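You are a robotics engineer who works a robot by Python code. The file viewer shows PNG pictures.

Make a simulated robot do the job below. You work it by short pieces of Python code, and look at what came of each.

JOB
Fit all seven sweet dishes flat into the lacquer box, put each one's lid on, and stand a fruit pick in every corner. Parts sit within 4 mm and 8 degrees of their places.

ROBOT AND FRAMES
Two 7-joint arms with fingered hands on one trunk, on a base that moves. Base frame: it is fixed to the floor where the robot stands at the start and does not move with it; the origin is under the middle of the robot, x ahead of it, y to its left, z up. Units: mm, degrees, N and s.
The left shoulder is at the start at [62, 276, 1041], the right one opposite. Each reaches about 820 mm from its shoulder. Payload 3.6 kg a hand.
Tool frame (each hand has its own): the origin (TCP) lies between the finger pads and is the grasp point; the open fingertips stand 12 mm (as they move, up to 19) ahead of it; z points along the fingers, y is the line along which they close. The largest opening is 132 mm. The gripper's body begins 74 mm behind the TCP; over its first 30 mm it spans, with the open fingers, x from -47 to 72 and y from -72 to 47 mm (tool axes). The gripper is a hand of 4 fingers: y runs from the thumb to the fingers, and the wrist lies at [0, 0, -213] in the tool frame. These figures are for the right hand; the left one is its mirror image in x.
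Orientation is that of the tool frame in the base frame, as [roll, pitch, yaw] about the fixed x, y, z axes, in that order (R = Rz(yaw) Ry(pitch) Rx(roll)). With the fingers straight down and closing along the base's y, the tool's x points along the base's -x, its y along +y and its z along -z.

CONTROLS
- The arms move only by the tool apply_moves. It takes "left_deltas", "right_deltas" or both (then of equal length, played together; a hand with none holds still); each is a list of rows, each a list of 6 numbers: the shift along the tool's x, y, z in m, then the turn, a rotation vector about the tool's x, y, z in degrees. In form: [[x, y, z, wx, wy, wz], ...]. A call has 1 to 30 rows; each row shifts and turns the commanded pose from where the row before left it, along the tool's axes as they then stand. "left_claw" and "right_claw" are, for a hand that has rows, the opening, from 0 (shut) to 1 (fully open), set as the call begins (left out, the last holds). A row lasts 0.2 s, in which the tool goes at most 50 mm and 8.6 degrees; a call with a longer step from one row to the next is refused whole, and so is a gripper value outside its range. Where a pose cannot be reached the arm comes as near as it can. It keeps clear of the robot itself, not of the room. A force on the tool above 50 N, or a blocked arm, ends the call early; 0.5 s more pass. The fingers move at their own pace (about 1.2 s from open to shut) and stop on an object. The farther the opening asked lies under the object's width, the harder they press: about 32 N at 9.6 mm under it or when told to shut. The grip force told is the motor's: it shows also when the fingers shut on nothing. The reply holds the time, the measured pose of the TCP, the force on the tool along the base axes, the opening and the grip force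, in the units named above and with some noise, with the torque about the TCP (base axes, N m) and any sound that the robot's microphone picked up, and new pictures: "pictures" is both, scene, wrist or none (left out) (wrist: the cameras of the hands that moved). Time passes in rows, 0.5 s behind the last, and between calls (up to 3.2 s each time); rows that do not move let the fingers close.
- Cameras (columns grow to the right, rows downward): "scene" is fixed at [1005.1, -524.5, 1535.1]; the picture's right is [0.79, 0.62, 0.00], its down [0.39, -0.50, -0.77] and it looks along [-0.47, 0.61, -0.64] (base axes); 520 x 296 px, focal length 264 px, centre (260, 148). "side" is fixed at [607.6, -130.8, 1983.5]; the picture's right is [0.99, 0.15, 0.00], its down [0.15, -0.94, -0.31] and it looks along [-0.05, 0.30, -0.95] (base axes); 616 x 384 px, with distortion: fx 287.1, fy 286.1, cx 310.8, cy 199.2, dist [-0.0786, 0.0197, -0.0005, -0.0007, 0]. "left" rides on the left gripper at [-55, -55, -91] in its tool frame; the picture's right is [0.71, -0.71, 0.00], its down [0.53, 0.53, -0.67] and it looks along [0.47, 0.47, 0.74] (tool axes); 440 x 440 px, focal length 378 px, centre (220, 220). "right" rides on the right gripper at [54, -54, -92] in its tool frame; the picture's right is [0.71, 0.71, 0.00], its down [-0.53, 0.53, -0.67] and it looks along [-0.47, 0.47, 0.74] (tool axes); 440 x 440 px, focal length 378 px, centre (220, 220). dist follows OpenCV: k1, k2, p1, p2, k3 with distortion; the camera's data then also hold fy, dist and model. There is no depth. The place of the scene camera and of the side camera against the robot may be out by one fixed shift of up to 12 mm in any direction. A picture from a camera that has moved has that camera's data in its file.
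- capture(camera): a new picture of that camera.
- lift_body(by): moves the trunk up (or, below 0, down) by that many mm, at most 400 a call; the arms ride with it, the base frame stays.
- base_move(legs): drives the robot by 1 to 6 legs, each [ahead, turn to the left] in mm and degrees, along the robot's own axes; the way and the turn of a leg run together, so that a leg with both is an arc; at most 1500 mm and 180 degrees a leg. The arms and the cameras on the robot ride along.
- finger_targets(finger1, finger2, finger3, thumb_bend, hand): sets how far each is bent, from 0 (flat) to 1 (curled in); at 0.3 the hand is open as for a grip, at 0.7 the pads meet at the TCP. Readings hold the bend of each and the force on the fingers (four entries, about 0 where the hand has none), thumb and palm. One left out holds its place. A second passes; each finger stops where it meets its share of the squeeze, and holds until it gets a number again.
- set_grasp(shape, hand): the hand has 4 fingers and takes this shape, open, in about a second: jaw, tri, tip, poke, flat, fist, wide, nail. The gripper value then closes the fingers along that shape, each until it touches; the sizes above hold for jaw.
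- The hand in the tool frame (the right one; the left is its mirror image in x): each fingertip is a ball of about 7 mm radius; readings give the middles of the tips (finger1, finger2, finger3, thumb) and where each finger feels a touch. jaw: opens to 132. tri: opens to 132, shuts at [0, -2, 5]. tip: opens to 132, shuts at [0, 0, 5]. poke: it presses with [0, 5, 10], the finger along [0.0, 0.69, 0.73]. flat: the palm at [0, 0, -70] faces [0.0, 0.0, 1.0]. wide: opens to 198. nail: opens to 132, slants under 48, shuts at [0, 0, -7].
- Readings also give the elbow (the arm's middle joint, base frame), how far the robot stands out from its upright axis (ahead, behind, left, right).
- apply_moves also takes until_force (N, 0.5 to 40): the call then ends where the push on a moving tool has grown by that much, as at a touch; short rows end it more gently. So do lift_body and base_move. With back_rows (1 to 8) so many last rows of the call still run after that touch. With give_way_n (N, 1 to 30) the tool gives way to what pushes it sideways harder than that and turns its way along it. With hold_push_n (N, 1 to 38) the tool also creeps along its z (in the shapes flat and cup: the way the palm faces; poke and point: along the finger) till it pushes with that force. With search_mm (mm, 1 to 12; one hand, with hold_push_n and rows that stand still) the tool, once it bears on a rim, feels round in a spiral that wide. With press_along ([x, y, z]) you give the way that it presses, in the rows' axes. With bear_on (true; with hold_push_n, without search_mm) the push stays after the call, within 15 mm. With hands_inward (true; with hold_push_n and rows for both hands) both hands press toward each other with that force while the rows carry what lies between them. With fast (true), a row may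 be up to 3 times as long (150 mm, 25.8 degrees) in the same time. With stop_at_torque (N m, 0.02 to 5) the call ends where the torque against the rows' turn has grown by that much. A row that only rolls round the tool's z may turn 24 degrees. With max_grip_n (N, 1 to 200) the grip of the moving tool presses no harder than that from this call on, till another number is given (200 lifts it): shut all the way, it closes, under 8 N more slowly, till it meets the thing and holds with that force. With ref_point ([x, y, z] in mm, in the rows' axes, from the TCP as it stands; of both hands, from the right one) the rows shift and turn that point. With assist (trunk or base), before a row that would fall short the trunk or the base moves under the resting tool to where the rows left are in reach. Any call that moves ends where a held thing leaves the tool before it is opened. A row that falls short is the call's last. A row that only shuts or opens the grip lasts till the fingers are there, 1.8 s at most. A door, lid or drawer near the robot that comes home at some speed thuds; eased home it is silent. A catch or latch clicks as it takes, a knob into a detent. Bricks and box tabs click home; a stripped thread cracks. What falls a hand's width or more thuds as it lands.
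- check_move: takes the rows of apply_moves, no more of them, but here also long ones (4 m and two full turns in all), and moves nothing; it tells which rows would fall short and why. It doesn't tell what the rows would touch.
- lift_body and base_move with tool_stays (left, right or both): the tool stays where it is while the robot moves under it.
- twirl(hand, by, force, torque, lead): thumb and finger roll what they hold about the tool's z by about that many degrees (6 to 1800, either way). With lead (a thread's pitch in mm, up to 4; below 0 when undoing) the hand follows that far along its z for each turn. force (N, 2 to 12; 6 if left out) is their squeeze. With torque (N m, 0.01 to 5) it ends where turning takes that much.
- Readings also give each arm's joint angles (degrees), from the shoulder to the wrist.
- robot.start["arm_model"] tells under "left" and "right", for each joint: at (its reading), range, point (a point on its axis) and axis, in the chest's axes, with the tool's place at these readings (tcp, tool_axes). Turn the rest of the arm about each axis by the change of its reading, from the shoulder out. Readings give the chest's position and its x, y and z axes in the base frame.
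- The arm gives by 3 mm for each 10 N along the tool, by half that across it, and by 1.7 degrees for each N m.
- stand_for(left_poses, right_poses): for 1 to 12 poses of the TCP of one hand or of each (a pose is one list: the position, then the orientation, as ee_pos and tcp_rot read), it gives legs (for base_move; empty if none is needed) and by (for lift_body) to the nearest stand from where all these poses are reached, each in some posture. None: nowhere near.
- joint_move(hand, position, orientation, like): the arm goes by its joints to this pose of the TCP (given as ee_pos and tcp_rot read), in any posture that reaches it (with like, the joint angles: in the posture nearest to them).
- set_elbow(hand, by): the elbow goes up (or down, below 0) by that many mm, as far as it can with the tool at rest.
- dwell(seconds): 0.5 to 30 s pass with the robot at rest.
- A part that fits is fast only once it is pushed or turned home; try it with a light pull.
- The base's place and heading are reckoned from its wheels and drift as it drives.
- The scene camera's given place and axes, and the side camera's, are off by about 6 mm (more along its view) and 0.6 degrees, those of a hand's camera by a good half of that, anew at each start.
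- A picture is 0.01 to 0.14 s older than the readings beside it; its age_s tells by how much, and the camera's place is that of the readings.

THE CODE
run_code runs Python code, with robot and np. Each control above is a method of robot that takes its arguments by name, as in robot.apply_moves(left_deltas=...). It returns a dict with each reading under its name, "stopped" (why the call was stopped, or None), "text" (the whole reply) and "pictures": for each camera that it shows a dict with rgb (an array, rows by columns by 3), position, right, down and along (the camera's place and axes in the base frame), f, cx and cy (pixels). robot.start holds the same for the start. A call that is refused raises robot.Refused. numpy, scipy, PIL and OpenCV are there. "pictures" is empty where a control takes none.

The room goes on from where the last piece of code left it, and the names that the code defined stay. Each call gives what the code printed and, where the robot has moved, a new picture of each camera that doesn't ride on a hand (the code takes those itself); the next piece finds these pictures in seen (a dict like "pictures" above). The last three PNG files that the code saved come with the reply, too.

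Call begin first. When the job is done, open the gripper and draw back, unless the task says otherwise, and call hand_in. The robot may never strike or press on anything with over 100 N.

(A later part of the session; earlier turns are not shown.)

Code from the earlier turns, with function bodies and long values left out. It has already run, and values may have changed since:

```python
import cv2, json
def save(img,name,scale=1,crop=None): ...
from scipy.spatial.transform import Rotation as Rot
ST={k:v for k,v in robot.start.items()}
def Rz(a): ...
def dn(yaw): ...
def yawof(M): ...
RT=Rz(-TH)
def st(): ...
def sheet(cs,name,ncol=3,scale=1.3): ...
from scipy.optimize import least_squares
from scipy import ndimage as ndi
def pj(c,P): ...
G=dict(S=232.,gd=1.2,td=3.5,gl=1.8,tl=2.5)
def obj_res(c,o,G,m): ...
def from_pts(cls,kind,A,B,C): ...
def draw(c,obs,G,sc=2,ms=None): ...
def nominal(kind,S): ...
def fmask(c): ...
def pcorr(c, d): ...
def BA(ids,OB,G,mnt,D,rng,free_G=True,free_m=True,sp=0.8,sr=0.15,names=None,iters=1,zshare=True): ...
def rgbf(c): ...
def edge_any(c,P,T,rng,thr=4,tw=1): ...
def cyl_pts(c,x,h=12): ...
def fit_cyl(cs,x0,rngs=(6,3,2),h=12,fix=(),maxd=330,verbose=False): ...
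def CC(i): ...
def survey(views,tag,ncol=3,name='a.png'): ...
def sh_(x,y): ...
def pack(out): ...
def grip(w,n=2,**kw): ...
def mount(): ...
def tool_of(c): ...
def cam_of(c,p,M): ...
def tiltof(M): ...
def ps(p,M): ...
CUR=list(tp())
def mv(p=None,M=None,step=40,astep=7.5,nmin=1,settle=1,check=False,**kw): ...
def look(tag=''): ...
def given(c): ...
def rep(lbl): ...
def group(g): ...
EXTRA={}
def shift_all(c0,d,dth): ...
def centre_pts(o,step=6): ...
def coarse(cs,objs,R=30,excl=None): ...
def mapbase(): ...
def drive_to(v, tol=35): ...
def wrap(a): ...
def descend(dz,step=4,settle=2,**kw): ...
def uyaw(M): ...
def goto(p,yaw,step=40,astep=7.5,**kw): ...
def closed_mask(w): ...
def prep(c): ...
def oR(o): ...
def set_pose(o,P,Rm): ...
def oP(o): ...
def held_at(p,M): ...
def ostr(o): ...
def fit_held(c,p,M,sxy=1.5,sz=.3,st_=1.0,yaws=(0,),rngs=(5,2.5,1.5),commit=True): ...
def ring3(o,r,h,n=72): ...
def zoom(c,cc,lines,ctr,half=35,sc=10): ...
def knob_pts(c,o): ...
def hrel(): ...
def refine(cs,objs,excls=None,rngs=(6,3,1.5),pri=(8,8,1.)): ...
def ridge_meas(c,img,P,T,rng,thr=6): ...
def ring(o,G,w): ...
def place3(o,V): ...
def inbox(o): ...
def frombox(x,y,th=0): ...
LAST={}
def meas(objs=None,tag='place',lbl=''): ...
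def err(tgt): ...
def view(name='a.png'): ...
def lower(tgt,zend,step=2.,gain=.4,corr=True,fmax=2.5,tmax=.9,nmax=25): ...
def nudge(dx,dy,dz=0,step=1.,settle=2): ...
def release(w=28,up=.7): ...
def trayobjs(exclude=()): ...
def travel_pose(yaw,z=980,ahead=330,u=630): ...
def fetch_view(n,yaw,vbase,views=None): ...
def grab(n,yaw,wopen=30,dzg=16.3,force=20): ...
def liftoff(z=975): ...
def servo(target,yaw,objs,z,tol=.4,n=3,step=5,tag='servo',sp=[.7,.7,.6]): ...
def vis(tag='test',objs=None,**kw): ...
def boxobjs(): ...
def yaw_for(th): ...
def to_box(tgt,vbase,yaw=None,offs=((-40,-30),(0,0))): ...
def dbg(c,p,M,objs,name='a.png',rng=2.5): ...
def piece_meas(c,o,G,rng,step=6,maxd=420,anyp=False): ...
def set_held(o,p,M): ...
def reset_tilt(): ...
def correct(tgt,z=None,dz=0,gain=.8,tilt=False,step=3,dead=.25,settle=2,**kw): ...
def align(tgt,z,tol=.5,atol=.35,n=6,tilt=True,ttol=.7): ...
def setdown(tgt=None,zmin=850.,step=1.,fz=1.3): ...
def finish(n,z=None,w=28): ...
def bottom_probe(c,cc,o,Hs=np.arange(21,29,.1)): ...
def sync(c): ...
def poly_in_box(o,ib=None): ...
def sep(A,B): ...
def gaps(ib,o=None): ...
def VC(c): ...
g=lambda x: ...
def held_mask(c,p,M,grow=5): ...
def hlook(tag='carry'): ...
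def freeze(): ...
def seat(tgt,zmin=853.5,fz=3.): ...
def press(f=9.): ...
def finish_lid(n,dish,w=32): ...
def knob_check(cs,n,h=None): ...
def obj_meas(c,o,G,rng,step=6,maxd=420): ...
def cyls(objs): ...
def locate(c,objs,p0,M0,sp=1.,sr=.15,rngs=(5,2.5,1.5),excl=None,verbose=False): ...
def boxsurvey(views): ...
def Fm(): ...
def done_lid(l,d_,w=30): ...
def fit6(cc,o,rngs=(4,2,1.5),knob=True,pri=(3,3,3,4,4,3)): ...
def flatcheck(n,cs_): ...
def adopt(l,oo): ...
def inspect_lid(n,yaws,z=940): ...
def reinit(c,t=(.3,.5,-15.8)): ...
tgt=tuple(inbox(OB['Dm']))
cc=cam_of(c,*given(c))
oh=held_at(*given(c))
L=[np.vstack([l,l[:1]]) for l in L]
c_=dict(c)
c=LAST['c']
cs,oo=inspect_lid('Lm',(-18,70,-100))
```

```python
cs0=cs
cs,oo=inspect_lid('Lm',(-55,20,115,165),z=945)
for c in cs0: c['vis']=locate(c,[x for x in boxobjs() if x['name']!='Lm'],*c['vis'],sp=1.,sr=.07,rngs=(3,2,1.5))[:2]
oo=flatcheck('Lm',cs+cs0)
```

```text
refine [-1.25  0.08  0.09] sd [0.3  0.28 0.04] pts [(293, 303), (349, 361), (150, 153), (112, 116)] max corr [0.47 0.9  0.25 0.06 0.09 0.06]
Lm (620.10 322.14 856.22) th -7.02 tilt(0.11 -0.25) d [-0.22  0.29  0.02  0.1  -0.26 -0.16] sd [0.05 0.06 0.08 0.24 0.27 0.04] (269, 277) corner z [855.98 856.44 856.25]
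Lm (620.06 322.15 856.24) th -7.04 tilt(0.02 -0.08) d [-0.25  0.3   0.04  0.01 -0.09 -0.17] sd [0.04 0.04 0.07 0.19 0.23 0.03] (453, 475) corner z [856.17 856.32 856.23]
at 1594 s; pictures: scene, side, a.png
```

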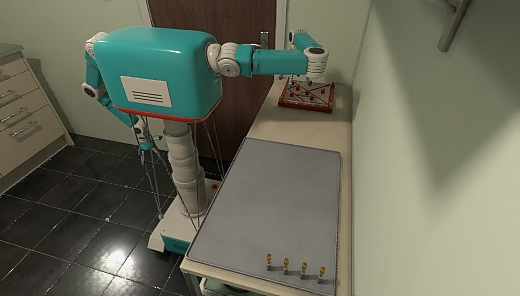

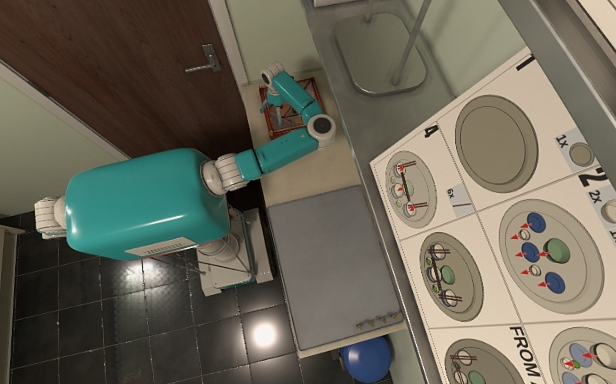

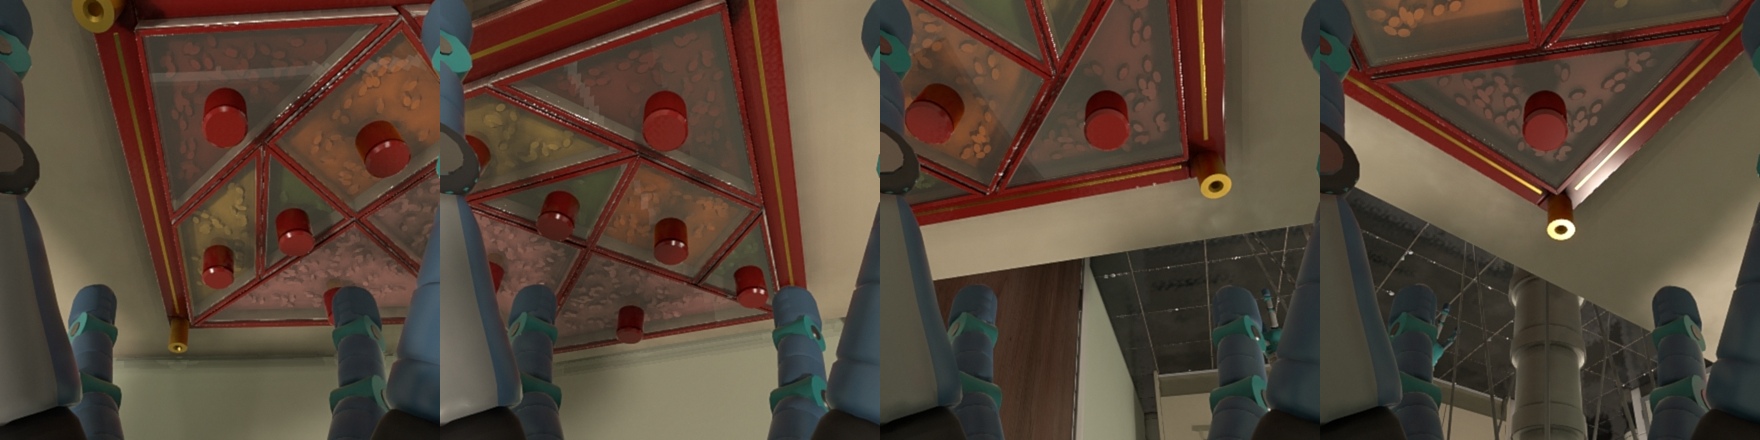

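```python
adopt('Lm',oo)
mv([CUR[0][0],CUR[0][1],985],step=25)
travel_pose(40);drive_to(-830)
PK=[EXTRA['pick%d'%k] for k in range(4)]
cs=[]
for k,y in((0,40),(1,-50),(2,0)):
    o=PK[k];a=np.radians(y+225);goto([min(o['x']+10*np.cos(a),715),o['y']+10*np.sin(a),965],y);cs.append(look('pick'))
def draw_cyl(c,xs,sc=2):
    im=cv2.resize(c['rgb'],None,fx=sc,fy=sc,interpolation=cv2.INTER_CUBIC)
    for x in xs:
        a=np.linspace(0,2*np.pi,25);P=np.c_[x[0]+x[3]*np.cos(a),x[1]+x[3]*np.sin(a),x[2]+0*a]
        if ((P-c['position'])@c['along']).min()<20: continue
        q=(pj(c,P)+.5)*sc-.5;cv2.polylines(im,[(q*16).astype(np.int32)],True,(0,255,255),1,cv2.LINE_AA,4)
    return im
sheet([draw_cyl(cam_of(c,*given(c)),[[o['x'],o['y'],892.4,6] for o in PK]) for c in cs],'a.png',2,1)
```

```text
base [   8.2 -811.6   83. ] map [  64.3 -829.3   88.9]
at 1610 s; pictures: scene, side, a.png
```

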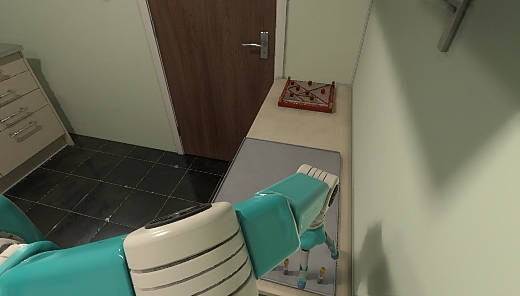

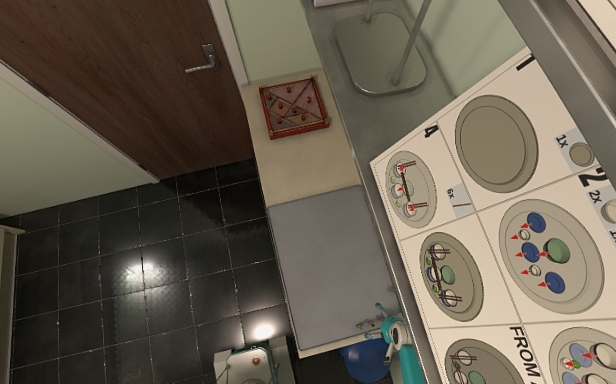

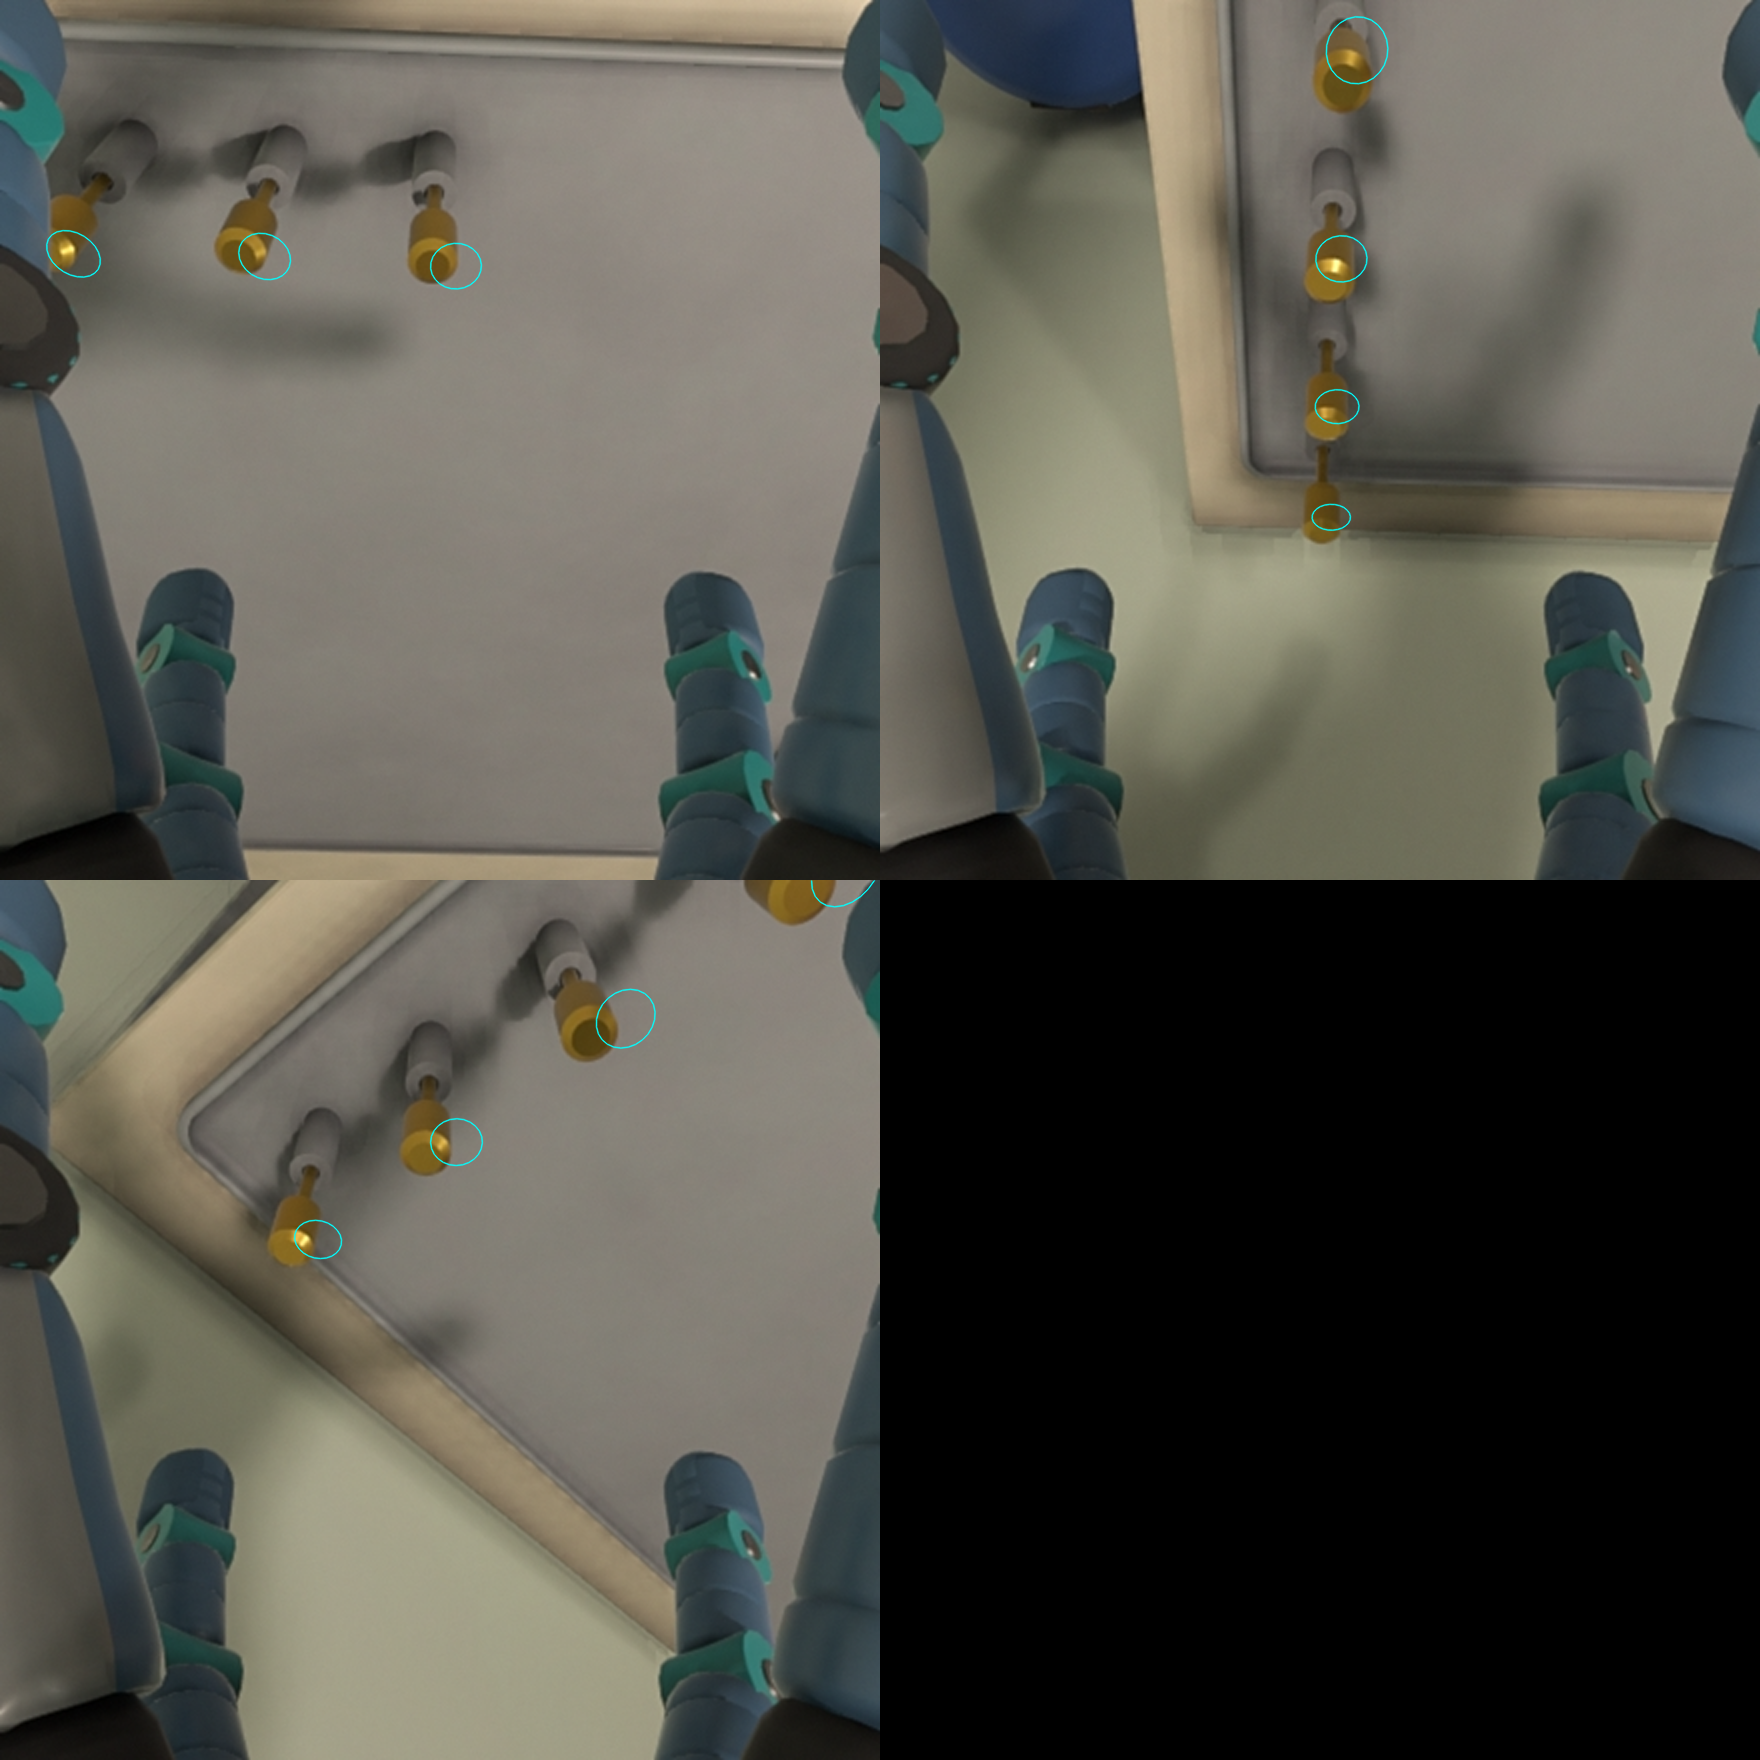

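```python
def gold(c):
    r=c['rgb'].astype(float);return np.clip(((r[...,0]+r[...,1])/2-r[...,2])/(r.sum(2)/3+10)-.3,0,.5)
def pick_coarse(cs,PK_,R=16):
    g=np.arange(-R,R+.1,.75);DD=np.stack(np.meshgrid(g,g),-1).reshape(-1,2);sc=np.zeros(len(DD))
    for c in cs:
        cc=cam_of(c,*given(c));im=ndi.gaussian_filter(gold(c),3)
        for o in PK_:
            for z in(892,884,877):
                q=pj(cc,np.c_[DD+[o['x'],o['y']],np.full(len(DD),z)]).round().astype(int);ok=(q.min(1)>=0)&(q.max(1)<440);sc[ok]+=im[q[ok,1],q[ok,0]]
    j=sc.argmax();c0=np.array([PK_[0]['x'],PK_[0]['y']]);shift_all(c0,DD[j],0);print('pick coarse',DD[j],sc[j].round(1))
def pick_fit(cs,PK_,fixz=False):
    for c in cs: prep(c)
    cc=[cam_of(c,*given(c)) for c in cs];out=[]
    for o in PK_:
        x,e,k=fit_cyl(cc,[o['x'],o['y'],892.4,6.],rngs=(6,3,1.5),fix=(2,3) if fixz else (3,),h=14);o['x'],o['y']=x[:2];out.append(x)
        print(o['name'],x.round(2),None if e is None else round(e,2),k)
    return cc,out
pick_coarse(cs,PK);cc,xs=pick_fit(cs,PK)
hs=[]
for o in PK:
    x,e,k=fit_cyl(cc,[o['x'],o['y'],850,7.],rngs=(5,3,1.5),h=18);hs.append(x);print('holder',x.round(2),e,k)
ims=[]
for c,k in((cc[0],0),(cc[0],1),(cc[1],1),(cc[2],1),(cc[2],2),(cc[2],3)):
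    a=np.linspace(0,2*np.pi,25);L=[np.c_[x[0]+x[3]*np.cos(a),x[1]+x[3]*np.sin(a),x[2]+0*a] for x in(xs[k],hs[k])]
    ims.append(zoom(c,c,L,pj(c,np.array([[PK[k]['x'],PK[k]['y'],868]]))[0],half=48,sc=6))
sheet(ims,'a.png',3,1)
```

```text
pick coarse [ 6.5  -1.75] 14.5
pick0 [ 610.63 -584.3   893.81    6.  ] 0.36 2
pick1 [ 657.17 -590.63  892.8     6.  ] 0.24 2
pick2 [ 701.71 -594.82  891.91    6.  ] 0.48 2
pick3 [ 746.13 -600.36  891.57    6.  ] 0.25 2
holder [ 611.04 -584.5   853.19    6.02] 0.21004924956871981 2
holder [ 656.95 -590.14  852.15    6.24] 0.37541145151902366 3
holder [ 703.63 -592.98  847.89    6.51] 0.1914841440648493 2
holder [ 749.71 -599.58  839.38    7.43] 0.3161305093813472 2
at 1610 s; pictures: a.png
```

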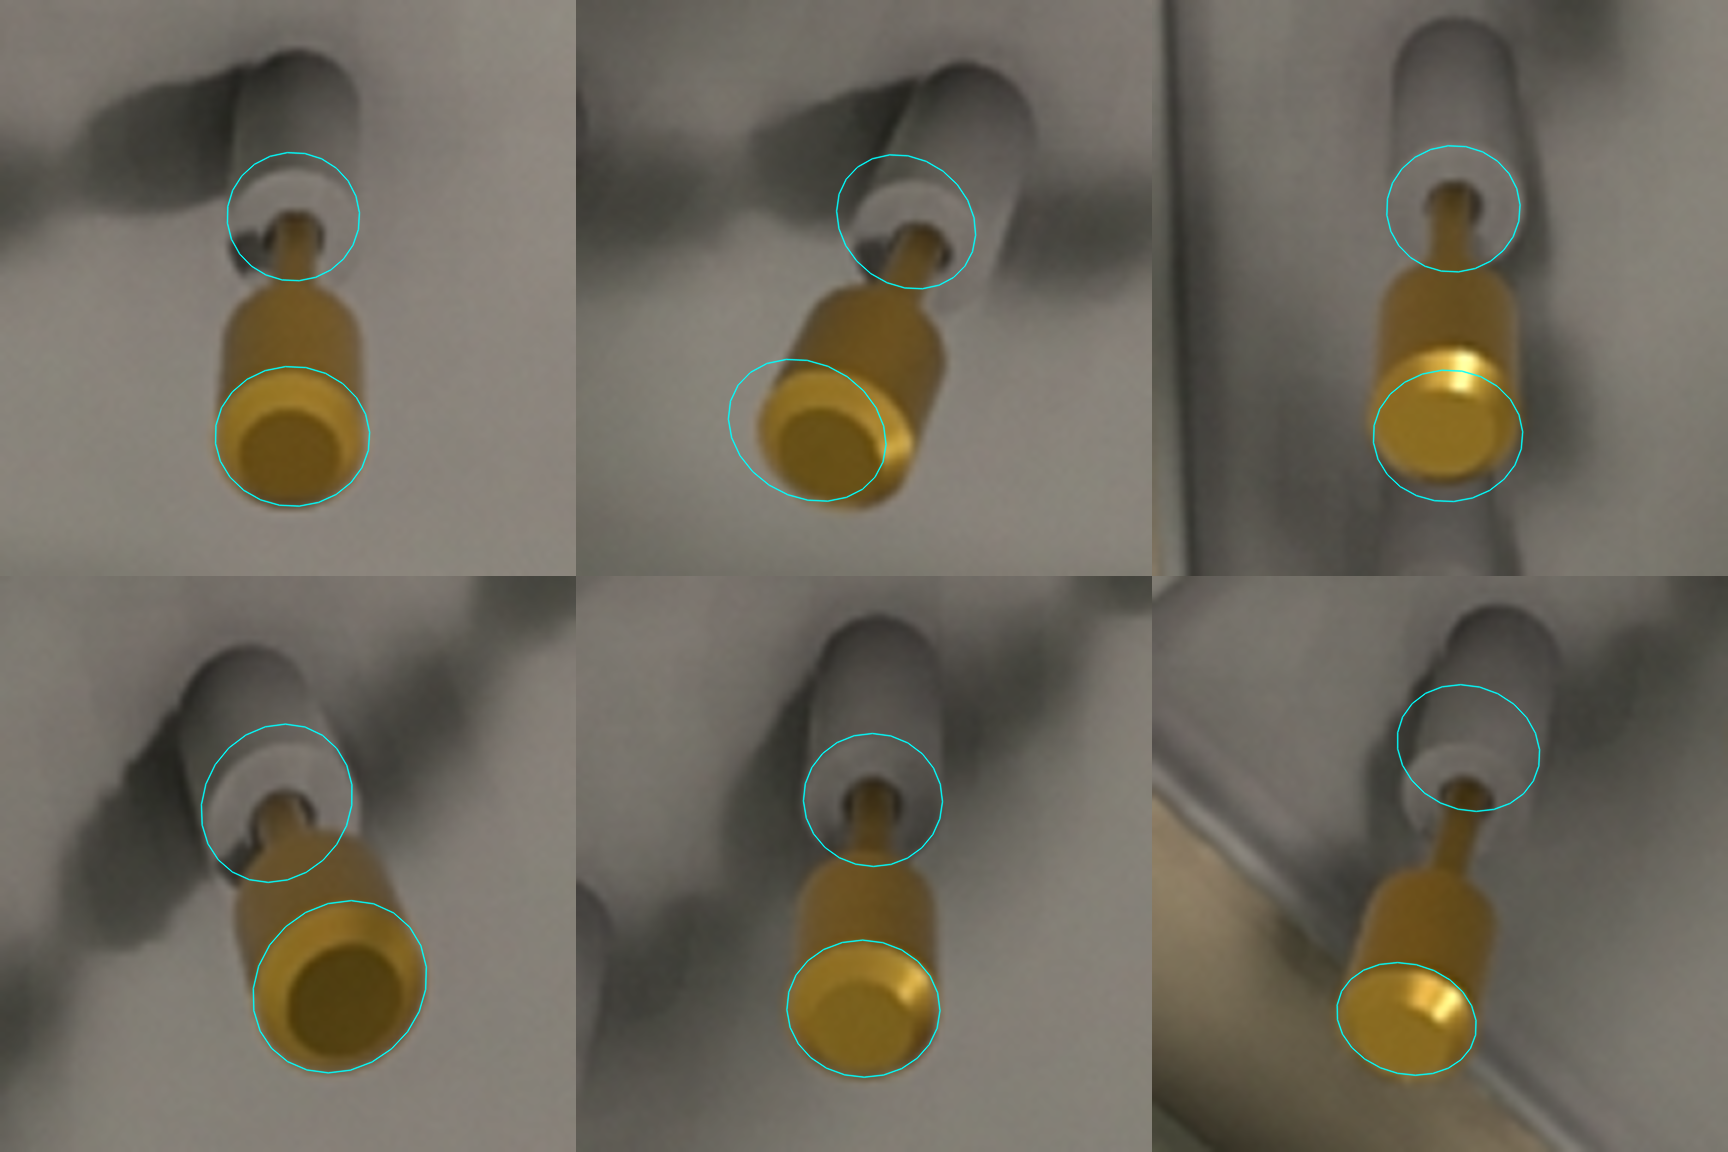

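```python
ZH=892.4
def head_look(o,z=ZH,tag='pick',rngs=(8,4,2,1.5)):
    c=look(tag);prep(c);p,M=given(c);cc=cam_of(c,p,M);best=None
    g=np.arange(-7,7.1,.5);DD=np.stack(np.meshgrid(g,g),-1).reshape(-1,2);im=gold(c);im=ndi.gaussian_filter(im,1.)
    # silhouette score: gold just inside the far arc and the sides, none just outside
    x0=np.array([o['x'],o['y'],z,6.]);Pi,_=cyl_pts(cc,x0-[0,0,0,1.],12);Po,_=cyl_pts(cc,x0+[0,0,0,1.5],12);sc=np.zeros(len(DD))
    for P,sg in((Pi,1),(Po,-1)):
        A=(P[None]+np.c_[DD,np.zeros(len(DD))][:,None]).reshape(-1,3);q=pj(cc,A);sc+=sg*ndi.map_coordinates(im,[q[:,1],q[:,0]],order=1,mode='nearest').reshape(len(DD),-1).sum(1)
    x0[:2]+=DD[sc.argmax()];cn={k:v for k,v in cc.items() if k!='mask'}
    x,e,k=fit_cyl([cn],x0,rngs=(3,1.5),fix=(2,3),h=9);xf,ef,k=fit_cyl([cn],x,rngs=(1.5,),fix=(3,),h=9)
    c['head']=x;print('  head',c['id'],x[:2].round(2),'res %.2f'%e,'freez',xf[:3].round(1),'tool',ps(p,M));return c,p,M,x
def pick_servo(o,yaw,z,n=3,tol=.7):
    for k in range(n+1):
        c,p,M,x=head_look(o);o['x'],o['y']=x[:2]
        gc=Rz(yawof(M))@np.array([.2,.3,0]);e=np.r_[x[:2]-gc[:2]-p[:2],z-p[2]];print('   err',e.round(2))
        if (np.linalg.norm(e[:2])<tol and abs(e[2])<1.2) or k==n: break
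        e=np.sign(e)*np.maximum(abs(e)*.5,abs(e)-.6);mv(CUR[0]+e,step=5,settle=2)
    return c,p,M,e
PK[1]['x']-=1.8;PK[2]['x']-=1.4;PK[3]['x']-=1.
o=PK[0];yaw=38
goto([o['x'],o['y'],965],yaw);grip(32,5)
mv([o['x'],o['y'],920],dn(yaw),step=12,settle=2,check=True)
c,p,M,e=pick_servo(o,yaw,920,n=2,tol=1.)
st();save(draw_cyl(cam_of(c,p,M),[c['head']]),'a.png',1)
```

```text
head 688 [ 611.76 -583.37] res 0.32 freez [ 612.1 -581.1  889.2] tool [ 608.39 -583.33  920.15] yaw 38.03 tilt [-0.24  0.15]
   err [ 3.4  -0.4  -0.15]
  head 689 [ 611.21 -584.17] res 0.23 freez [ 611.5 -581.8  889.1] tool [ 611.19 -584.56  920.64] yaw 38.09 tilt [-0.25  0.13]
   err [ 0.05  0.03 -0.64]
t 1616.3 p [ 611.4 -584.3  921.7] yaw 37.9 tilt [-0.3  0.2] F [0.6 0.5 1.1] w 33.3 g 0.0 q [ -1 117 -27 108 111 -56 -40] elb [ 578. -824. 1287.] stop None
at 1616 s; pictures: scene, side, a.png
```

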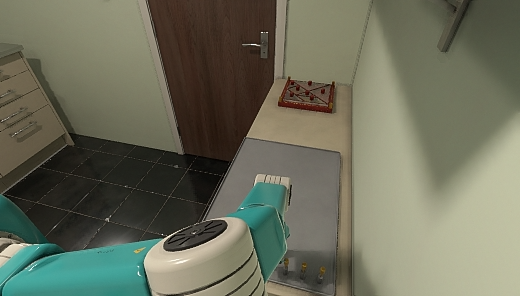

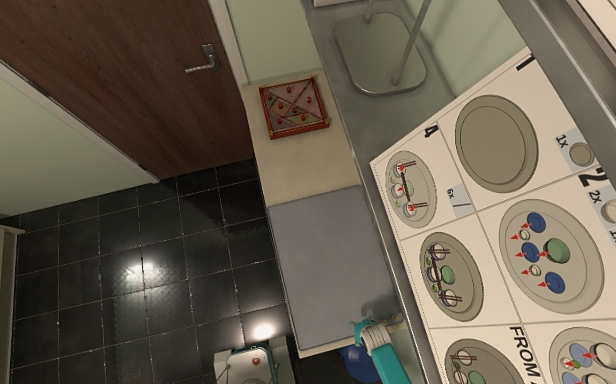

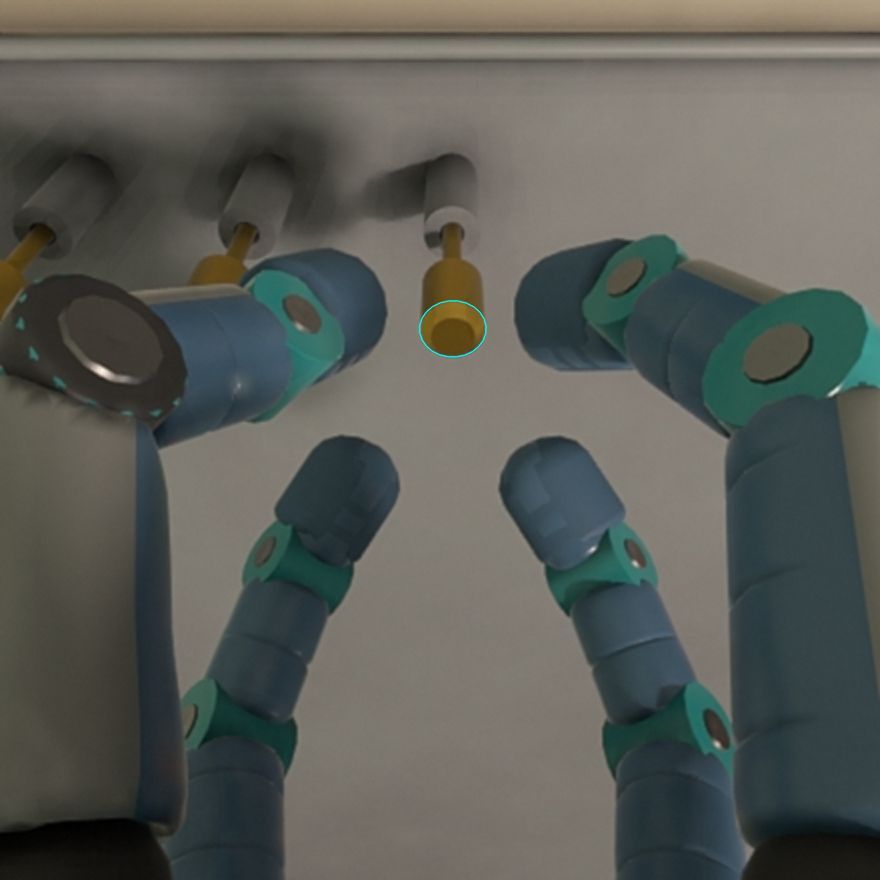

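```python
mv(CUR[0]+[0,0,890.5-p[2]],step=6,settle=2)
c,p,M,e=pick_servo(o,yaw,890,n=3,tol=.6)
st();cpre=c;save(draw_cyl(cam_of(c,p,M),[c['head']]),'a.png',1)
```

```text
head 690 [ 612.68 -584.53] res 0.19 freez [ 612.9 -582.6  890.5] tool [ 613.23 -586.34  892.02] yaw 38.03 tilt [-0.21 -0.02]
   err [-0.52  1.45 -2.02]
  head 691 [ 611.43 -585.32] res 0.20 freez [ 611.7 -583.   890.1] tool [ 611.34 -586.16  889.69] yaw 38.14 tilt [-0.28  0.19]
   err [0.11 0.48 0.31]
t 1619.6 p [ 612.3 -584.9  891. ] yaw 37.9 tilt [-0.3  0.2] F [0.6 0.3 0.2] w 33.3 g 0.0 q [ -2 111 -27 107 104 -57 -37] elb [ 592. -830. 1257.] stop None
at 1620 s; pictures: scene, side, a.png
```

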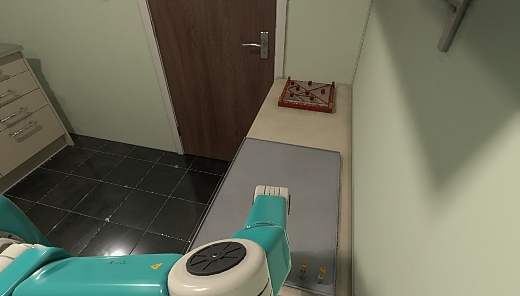

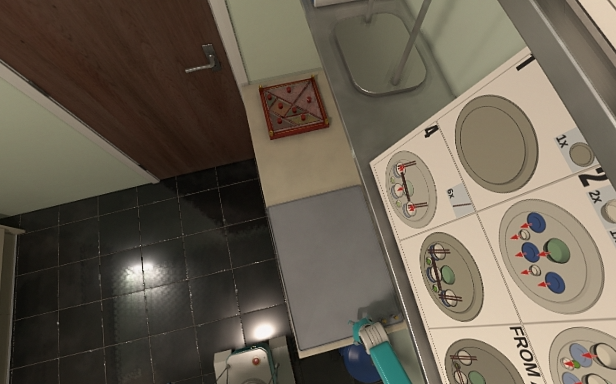

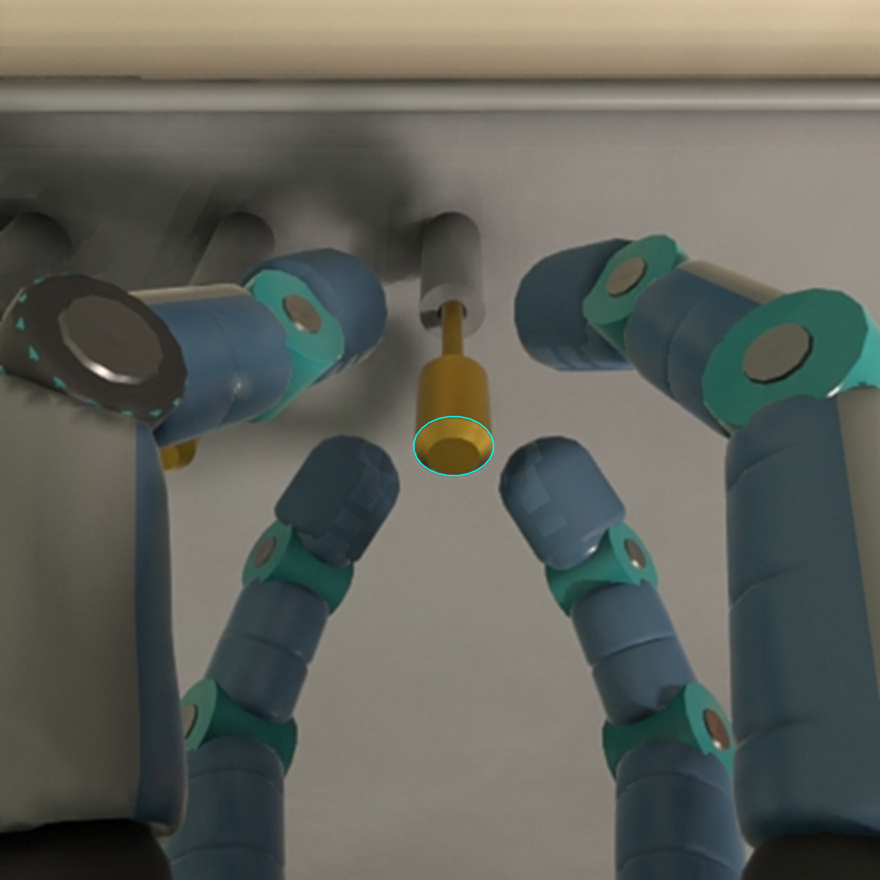

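```python
def foot_pts(c,x):
    X,Y,Z,r=x;d=c['position'][:2]-[X,Y];L=np.linalg.norm(d);a0=np.arctan2(d[1],d[0]);da=np.arccos(r/L)
    a=a0+np.radians(np.linspace(-70,70,13));P=[np.c_[X+r*np.cos(a),Y+r*np.sin(a),np.full(len(a),Z)]];T=[np.c_[-np.sin(a),np.cos(a),0*a]]
    zs=np.linspace(Z+2,Z+22,8)
    for sg in(-1,1):
        b=a0+sg*da;P.append(np.c_[np.full(8,X+r*np.cos(b)),np.full(8,Y+r*np.sin(b)),zs]);T.append(np.tile([0,0,1.],(8,1)))
    return np.vstack(P),np.vstack(T)
def fit_pts(cc,fn,x0,w,rngs=(5,3,1.5),thr=2.):
    x=np.array(x0,float)
    for rng in rngs:
        ms=[]
        for c in cc:
            P,T=fn(c,x);q,n,ok,b=edge_any(c,P,T,rng,thr=thr);ms.append((c,q,n,ok))
        f=lambda y:np.concatenate([((pj(c,fn(c,y)[0])-q)*n).sum(1)[ok] for c,q,n,ok in ms]+[(y-x0)*np.array(w)])
        s=least_squares(f,x,loss='cauchy',f_scale=max(.35,rng/5));x=s.x
    r=s.fun[:-len(x)];return x,(int((abs(r)<.5).sum()),len(r))
nm=lambda c:{k:v for k,v in c.items() if k!='mask'}
cc=nm(cam_of(c,p,M))
xf,q=fit_pts([cc],foot_pts,[o['x'],o['y']+1,824.8,6.2],[.03,.03,100,.1]);print(xf.round(2),q,'TCP',p.round(2))
for r_ in(6.,5.85,5.7):
    x,e_,k=fit_cyl([cc],[o['x'],o['y'],ZH,r_],rngs=(2,1.5),fix=(3,),h=14);print(r_,x.round(2),round(e_,2))
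x,e_,k=fit_cyl([cc],[xf[0],xf[1],ZH,6],rngs=(3,1.5),fix=(1,),h=14);print(x.round(2),round(e_,2))
P,_=foot_pts(cc,xf);a=np.linspace(0,2*np.pi,25)
save(zoom(c,cc,[P[:13],P[13:21],P[21:],np.c_[x[0]+x[3]*np.cos(a),x[1]+x[3]*np.sin(a),x[2]+0*a]],(226,170),half=80,sc=7),'a.png',1)
```

```text
[ 611.53 -585.04  824.8     6.17] (25, 28) TCP [ 611.34 -586.16  889.69]
6.0 [ 611.69 -582.9   889.94    6.  ] 0.06
5.85 [ 611.49 -584.82  892.07    5.85] 0.06
5.7 [ 611.29 -586.72  894.17    5.7 ] 0.06
[ 611.46 -585.04  892.31    5.83] 0.06
at 1620 s; pictures: a.png
```

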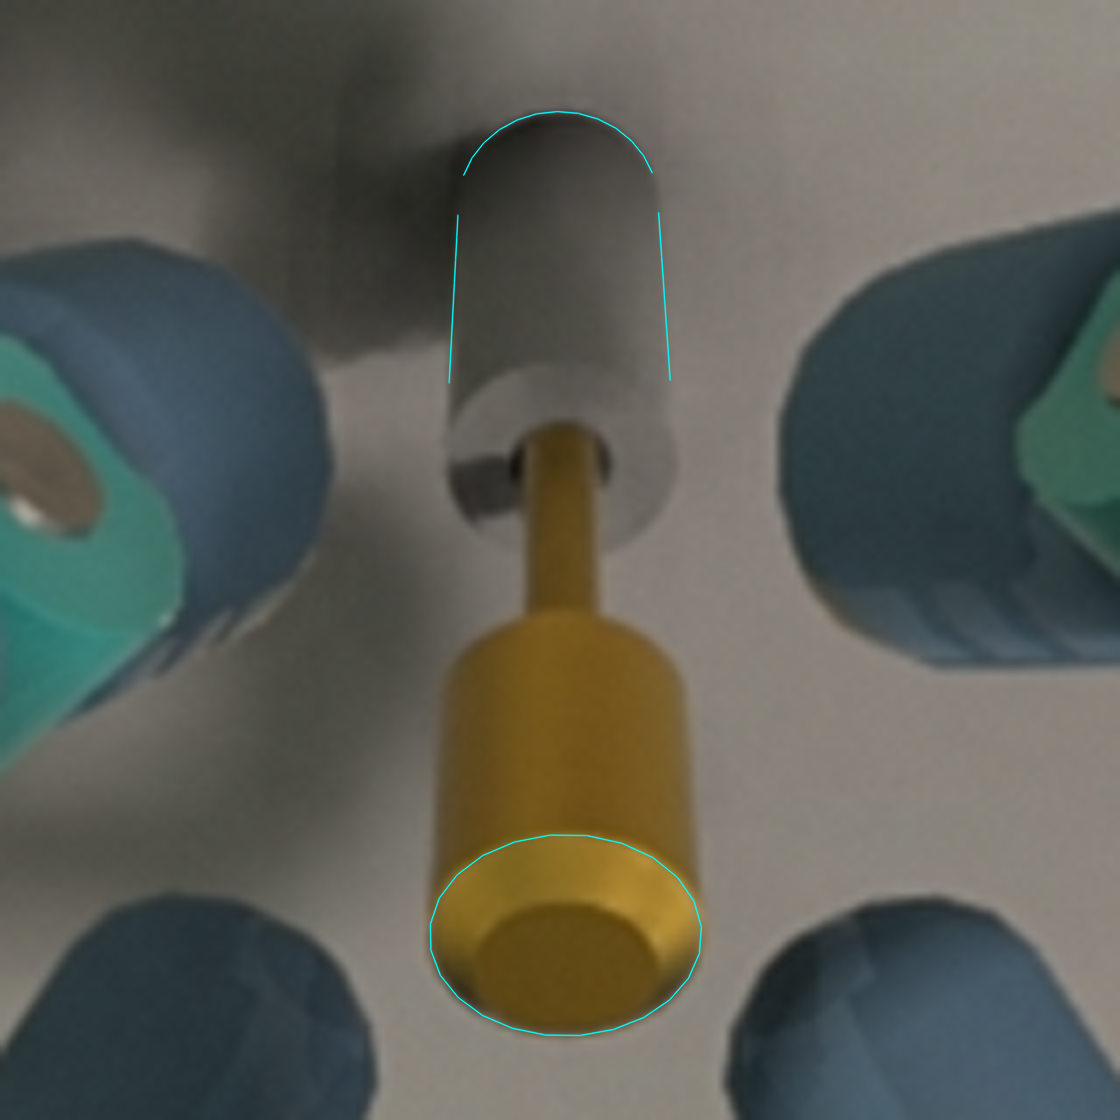

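```python
RH=5.83
grip(17,3);grip(0,4,max_grip_n=16);print('grip',ST['right_grip_width'],ST['right_finger forces'],ST['right_fingertips'],(RT@ST['right_contact_force']).round(1))
c1=look('pgrip')
descend(-4,step=1.5);print((RT@ST['right_contact_force']).round(1))
c2=look('pgrip')
sheet([zoom(c_,None,[],(226,170),half=80,sc=5) for c_ in(cpre,c1,c2)],'a.png',3,.75)
```

```text
grip 17.4 [11.7, 10.9, 11.9, 0.1, 10.0, 0.0] [[9.6, 0.0, 2.8], [0.1, 9.9, 1.7], [-10.1, 0.1, 2.9], [-0.6, -10.4, 1.4]] [-0.4  0.9  0.2]
[-1.   0.5 -1.4]
at 1624 s; pictures: scene, side, a.png
```

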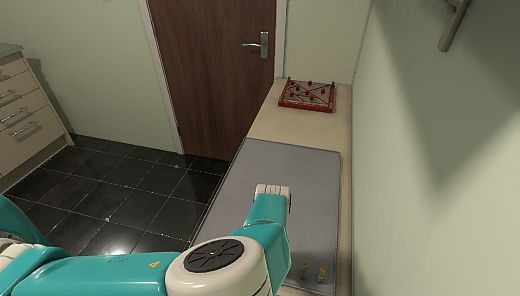

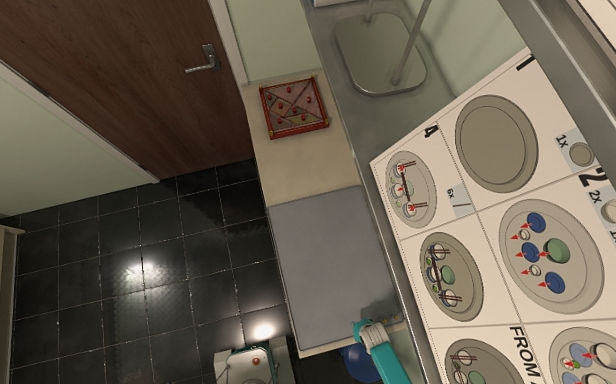

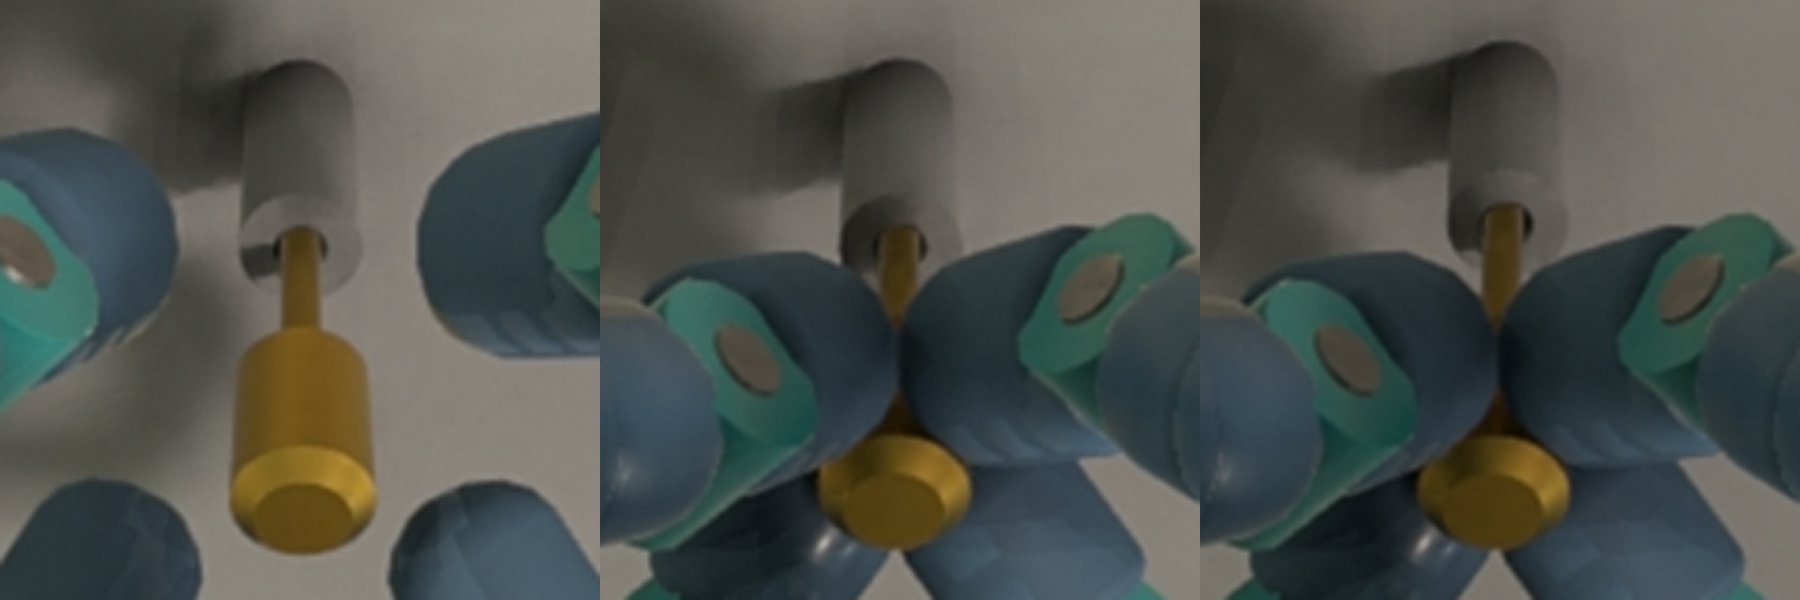

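```python
descend(-14,step=2.5,settle=0);print((RT@ST['right_contact_force']).round(1))
descend(-22,step=3,settle=1);print((RT@ST['right_contact_force']).round(1));c3=look('pgrip')
mv([CUR[0][0],CUR[0][1],990],step=14);c4=look('pgrip');st()
sheet([zoom(c_,None,[],(226,165),half=80,sc=5) for c_ in(c3,c4)],'a.png',2,1)
```

```text
[-0.2  0.4 -0.5]
[ 0.4 -0.8  0.2]
t 1629.6 p [ 612.6 -582.9  987.8] yaw 37.9 tilt [-0.2  0.1] F [ 0.1 -0.2  0.3] w 16.0 g 15.9 q [  6 128 -31 108 124 -59 -48] elb [ 548. -831. 1340.] stop None
at 1630 s; pictures: scene, side, a.png
```

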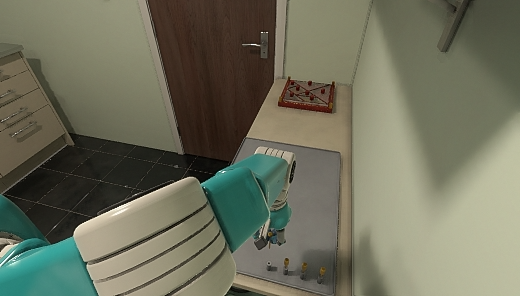

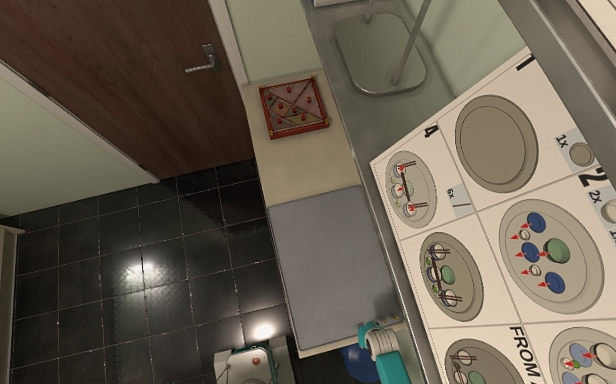

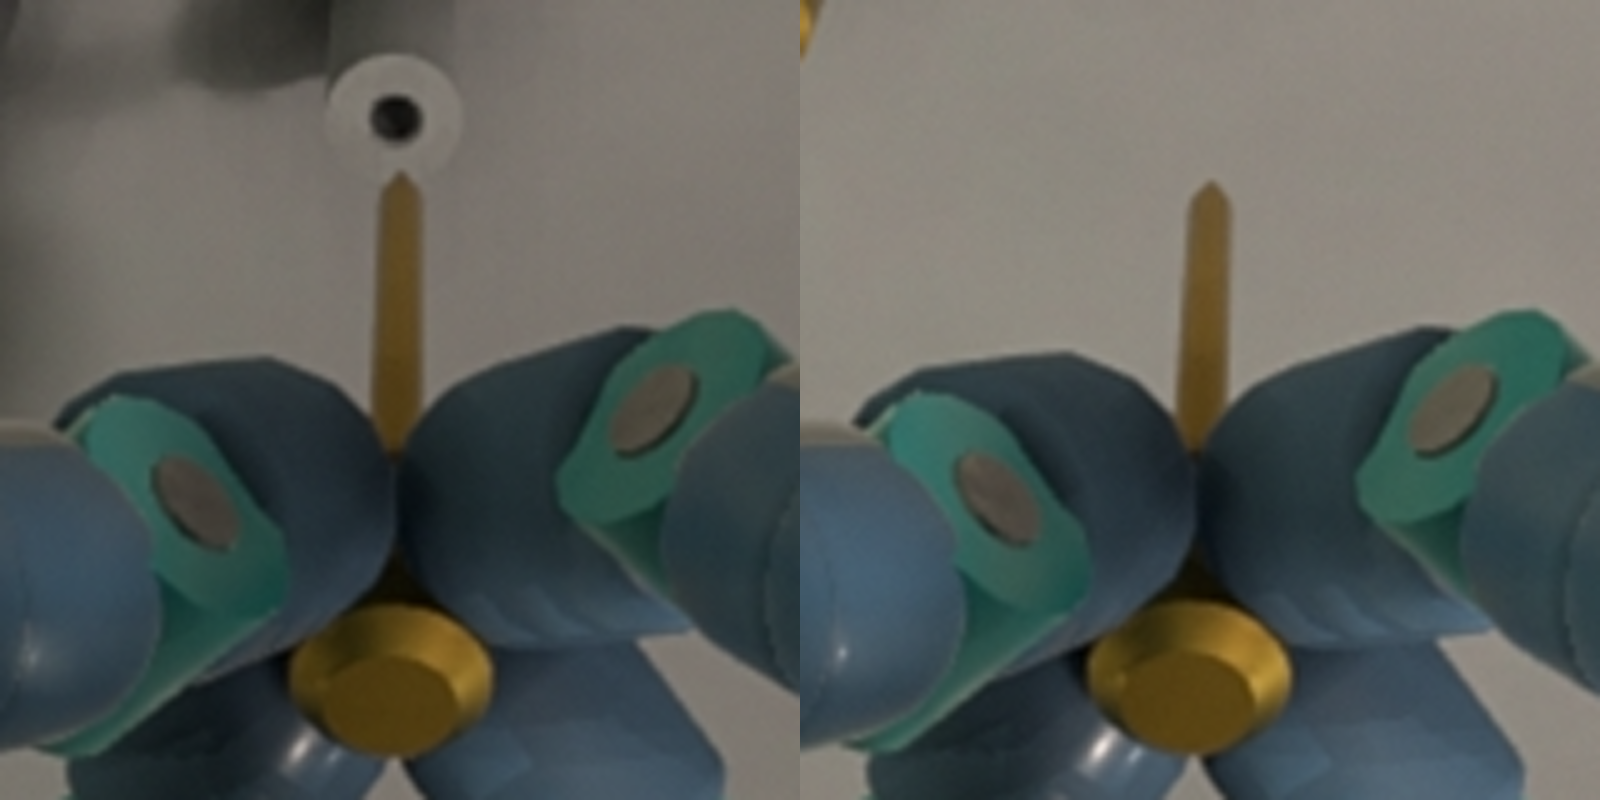

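```python
PG=dict(L=66.,rs=1.8,lc=5.)
def pick_pts(c,x):
    P0=np.array(x[:3]);R=Rot.from_rotvec([x[3],x[4],0],degrees=True).as_matrix();L,rs,lc=x[5:8]
    d=R.T@(c['position']-P0);a0=np.arctan2(d[1],d[0]);D=np.hypot(d[0],d[1])
    a=a0+np.linspace(0,2*np.pi,28,endpoint=False);P=[np.c_[RH*np.cos(a),RH*np.sin(a),0*a]];T=[np.c_[-np.sin(a),np.cos(a),0*a]]
    zs=np.linspace(-33,-(L-lc)+2,12)
    for sg in(-1,1):
        b=a0+sg*np.arccos(rs/D);P.append(np.c_[np.full(12,rs*np.cos(b)),np.full(12,rs*np.sin(b)),zs]);T.append(np.tile([0,0,1.],(12,1)))
    tip=np.array([0,0,-L]);dz=d[2]+L
    for sg in(-1,1):
        b=a0+sg*np.arccos(np.clip(rs/lc*dz/D,-.98,.98));e=np.array([rs*np.cos(b),rs*np.sin(b),lc]);f=np.array([.35,.5,.65,.8])
        P.append(tip+f[:,None]*e);T.append(np.tile(e/np.linalg.norm(e),(4,1)))
    return np.vstack(P)@R.T+P0,np.vstack(T)@R.T
def tip_px(c):
    g=ndi.gaussian_filter(gold(c),.6)[95:165,195:260];lab,n=ndi.label(g>.5*np.percentile(g[-12:],93))
    k=np.bincount(lab[-10:].ravel())[1:].argmax()+1;yy,xx=np.nonzero(lab==k);y0=yy.min()
    return np.array([xx[yy<=y0+2].mean()+195,y0+95-1.])
def tip_of(x): return np.array(x[:3])+Rot.from_rotvec([x[3],x[4],0],degrees=True).as_matrix()@[0,0,-x[5]]
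def pick_init(c,p,M,tq=None):
    cc=cam_of(c,p,M);P0=p+Rz(yawof(M))@np.array([0,0,2.5]);tq=tip_px(c) if tq is None else tq
    x=np.r_[P0,0,0,PG['L'],PG['rs'],PG['lc']]
    s=least_squares(lambda t:pj(cc,tip_of(np.r_[P0,t,x[5:]])[None])[0]-tq,[.01,.01]);x[3:5]=s.x;return x
def pick_draw(c,cc,x,ctr=(226,175),half=75,sc=6,extra=[]):
    P,_=pick_pts(cc,x);t=tip_of(x)
    return zoom(c,cc,[np.vstack([P[:28],P[:1]]),P[28:40],P[40:52],np.vstack([P[52:56][::-1],t,P[56:]])]+extra,ctr,half=half,sc=sc)
ims=[]
for c_ in(c3,c4):
    prep(c_);p,M=given(c_);cc=nm(cam_of(c_,p,M));x0=pick_init(c_,p,M)
    x,q=fit_pts([cc],pick_pts,x0,[.1,.1,.1,.02,.02,.02,.1,.05],rngs=(4,2,1.5,1.2),thr=3.)
    print(x0[3:5].round(2),'ring',(Rz(-yawof(M))@(x[:3]-p)).round(2),x[3:].round(2),q,'tip',(Rz(-yawof(M))@(tip_of(x)-p)).round(2));ims.append(pick_draw(c_,cc,x))
sheet(ims,'a.png',2,1)
```

```text
[1.74 0.  ] ring [-0.63 -1.72  4.69] [ 1.23  0.65 67.08  1.8   6.14] (56, 59) tip [ -0.34  -0.13 -62.37]
[2.12 0.6 ] ring [-0.63 -1.87  4.57] [ 1.97  1.35 66.65  1.79  5.93] (57, 59) tip [ -0.45   0.9  -62.03]
at 1630 s; pictures: a.png
```

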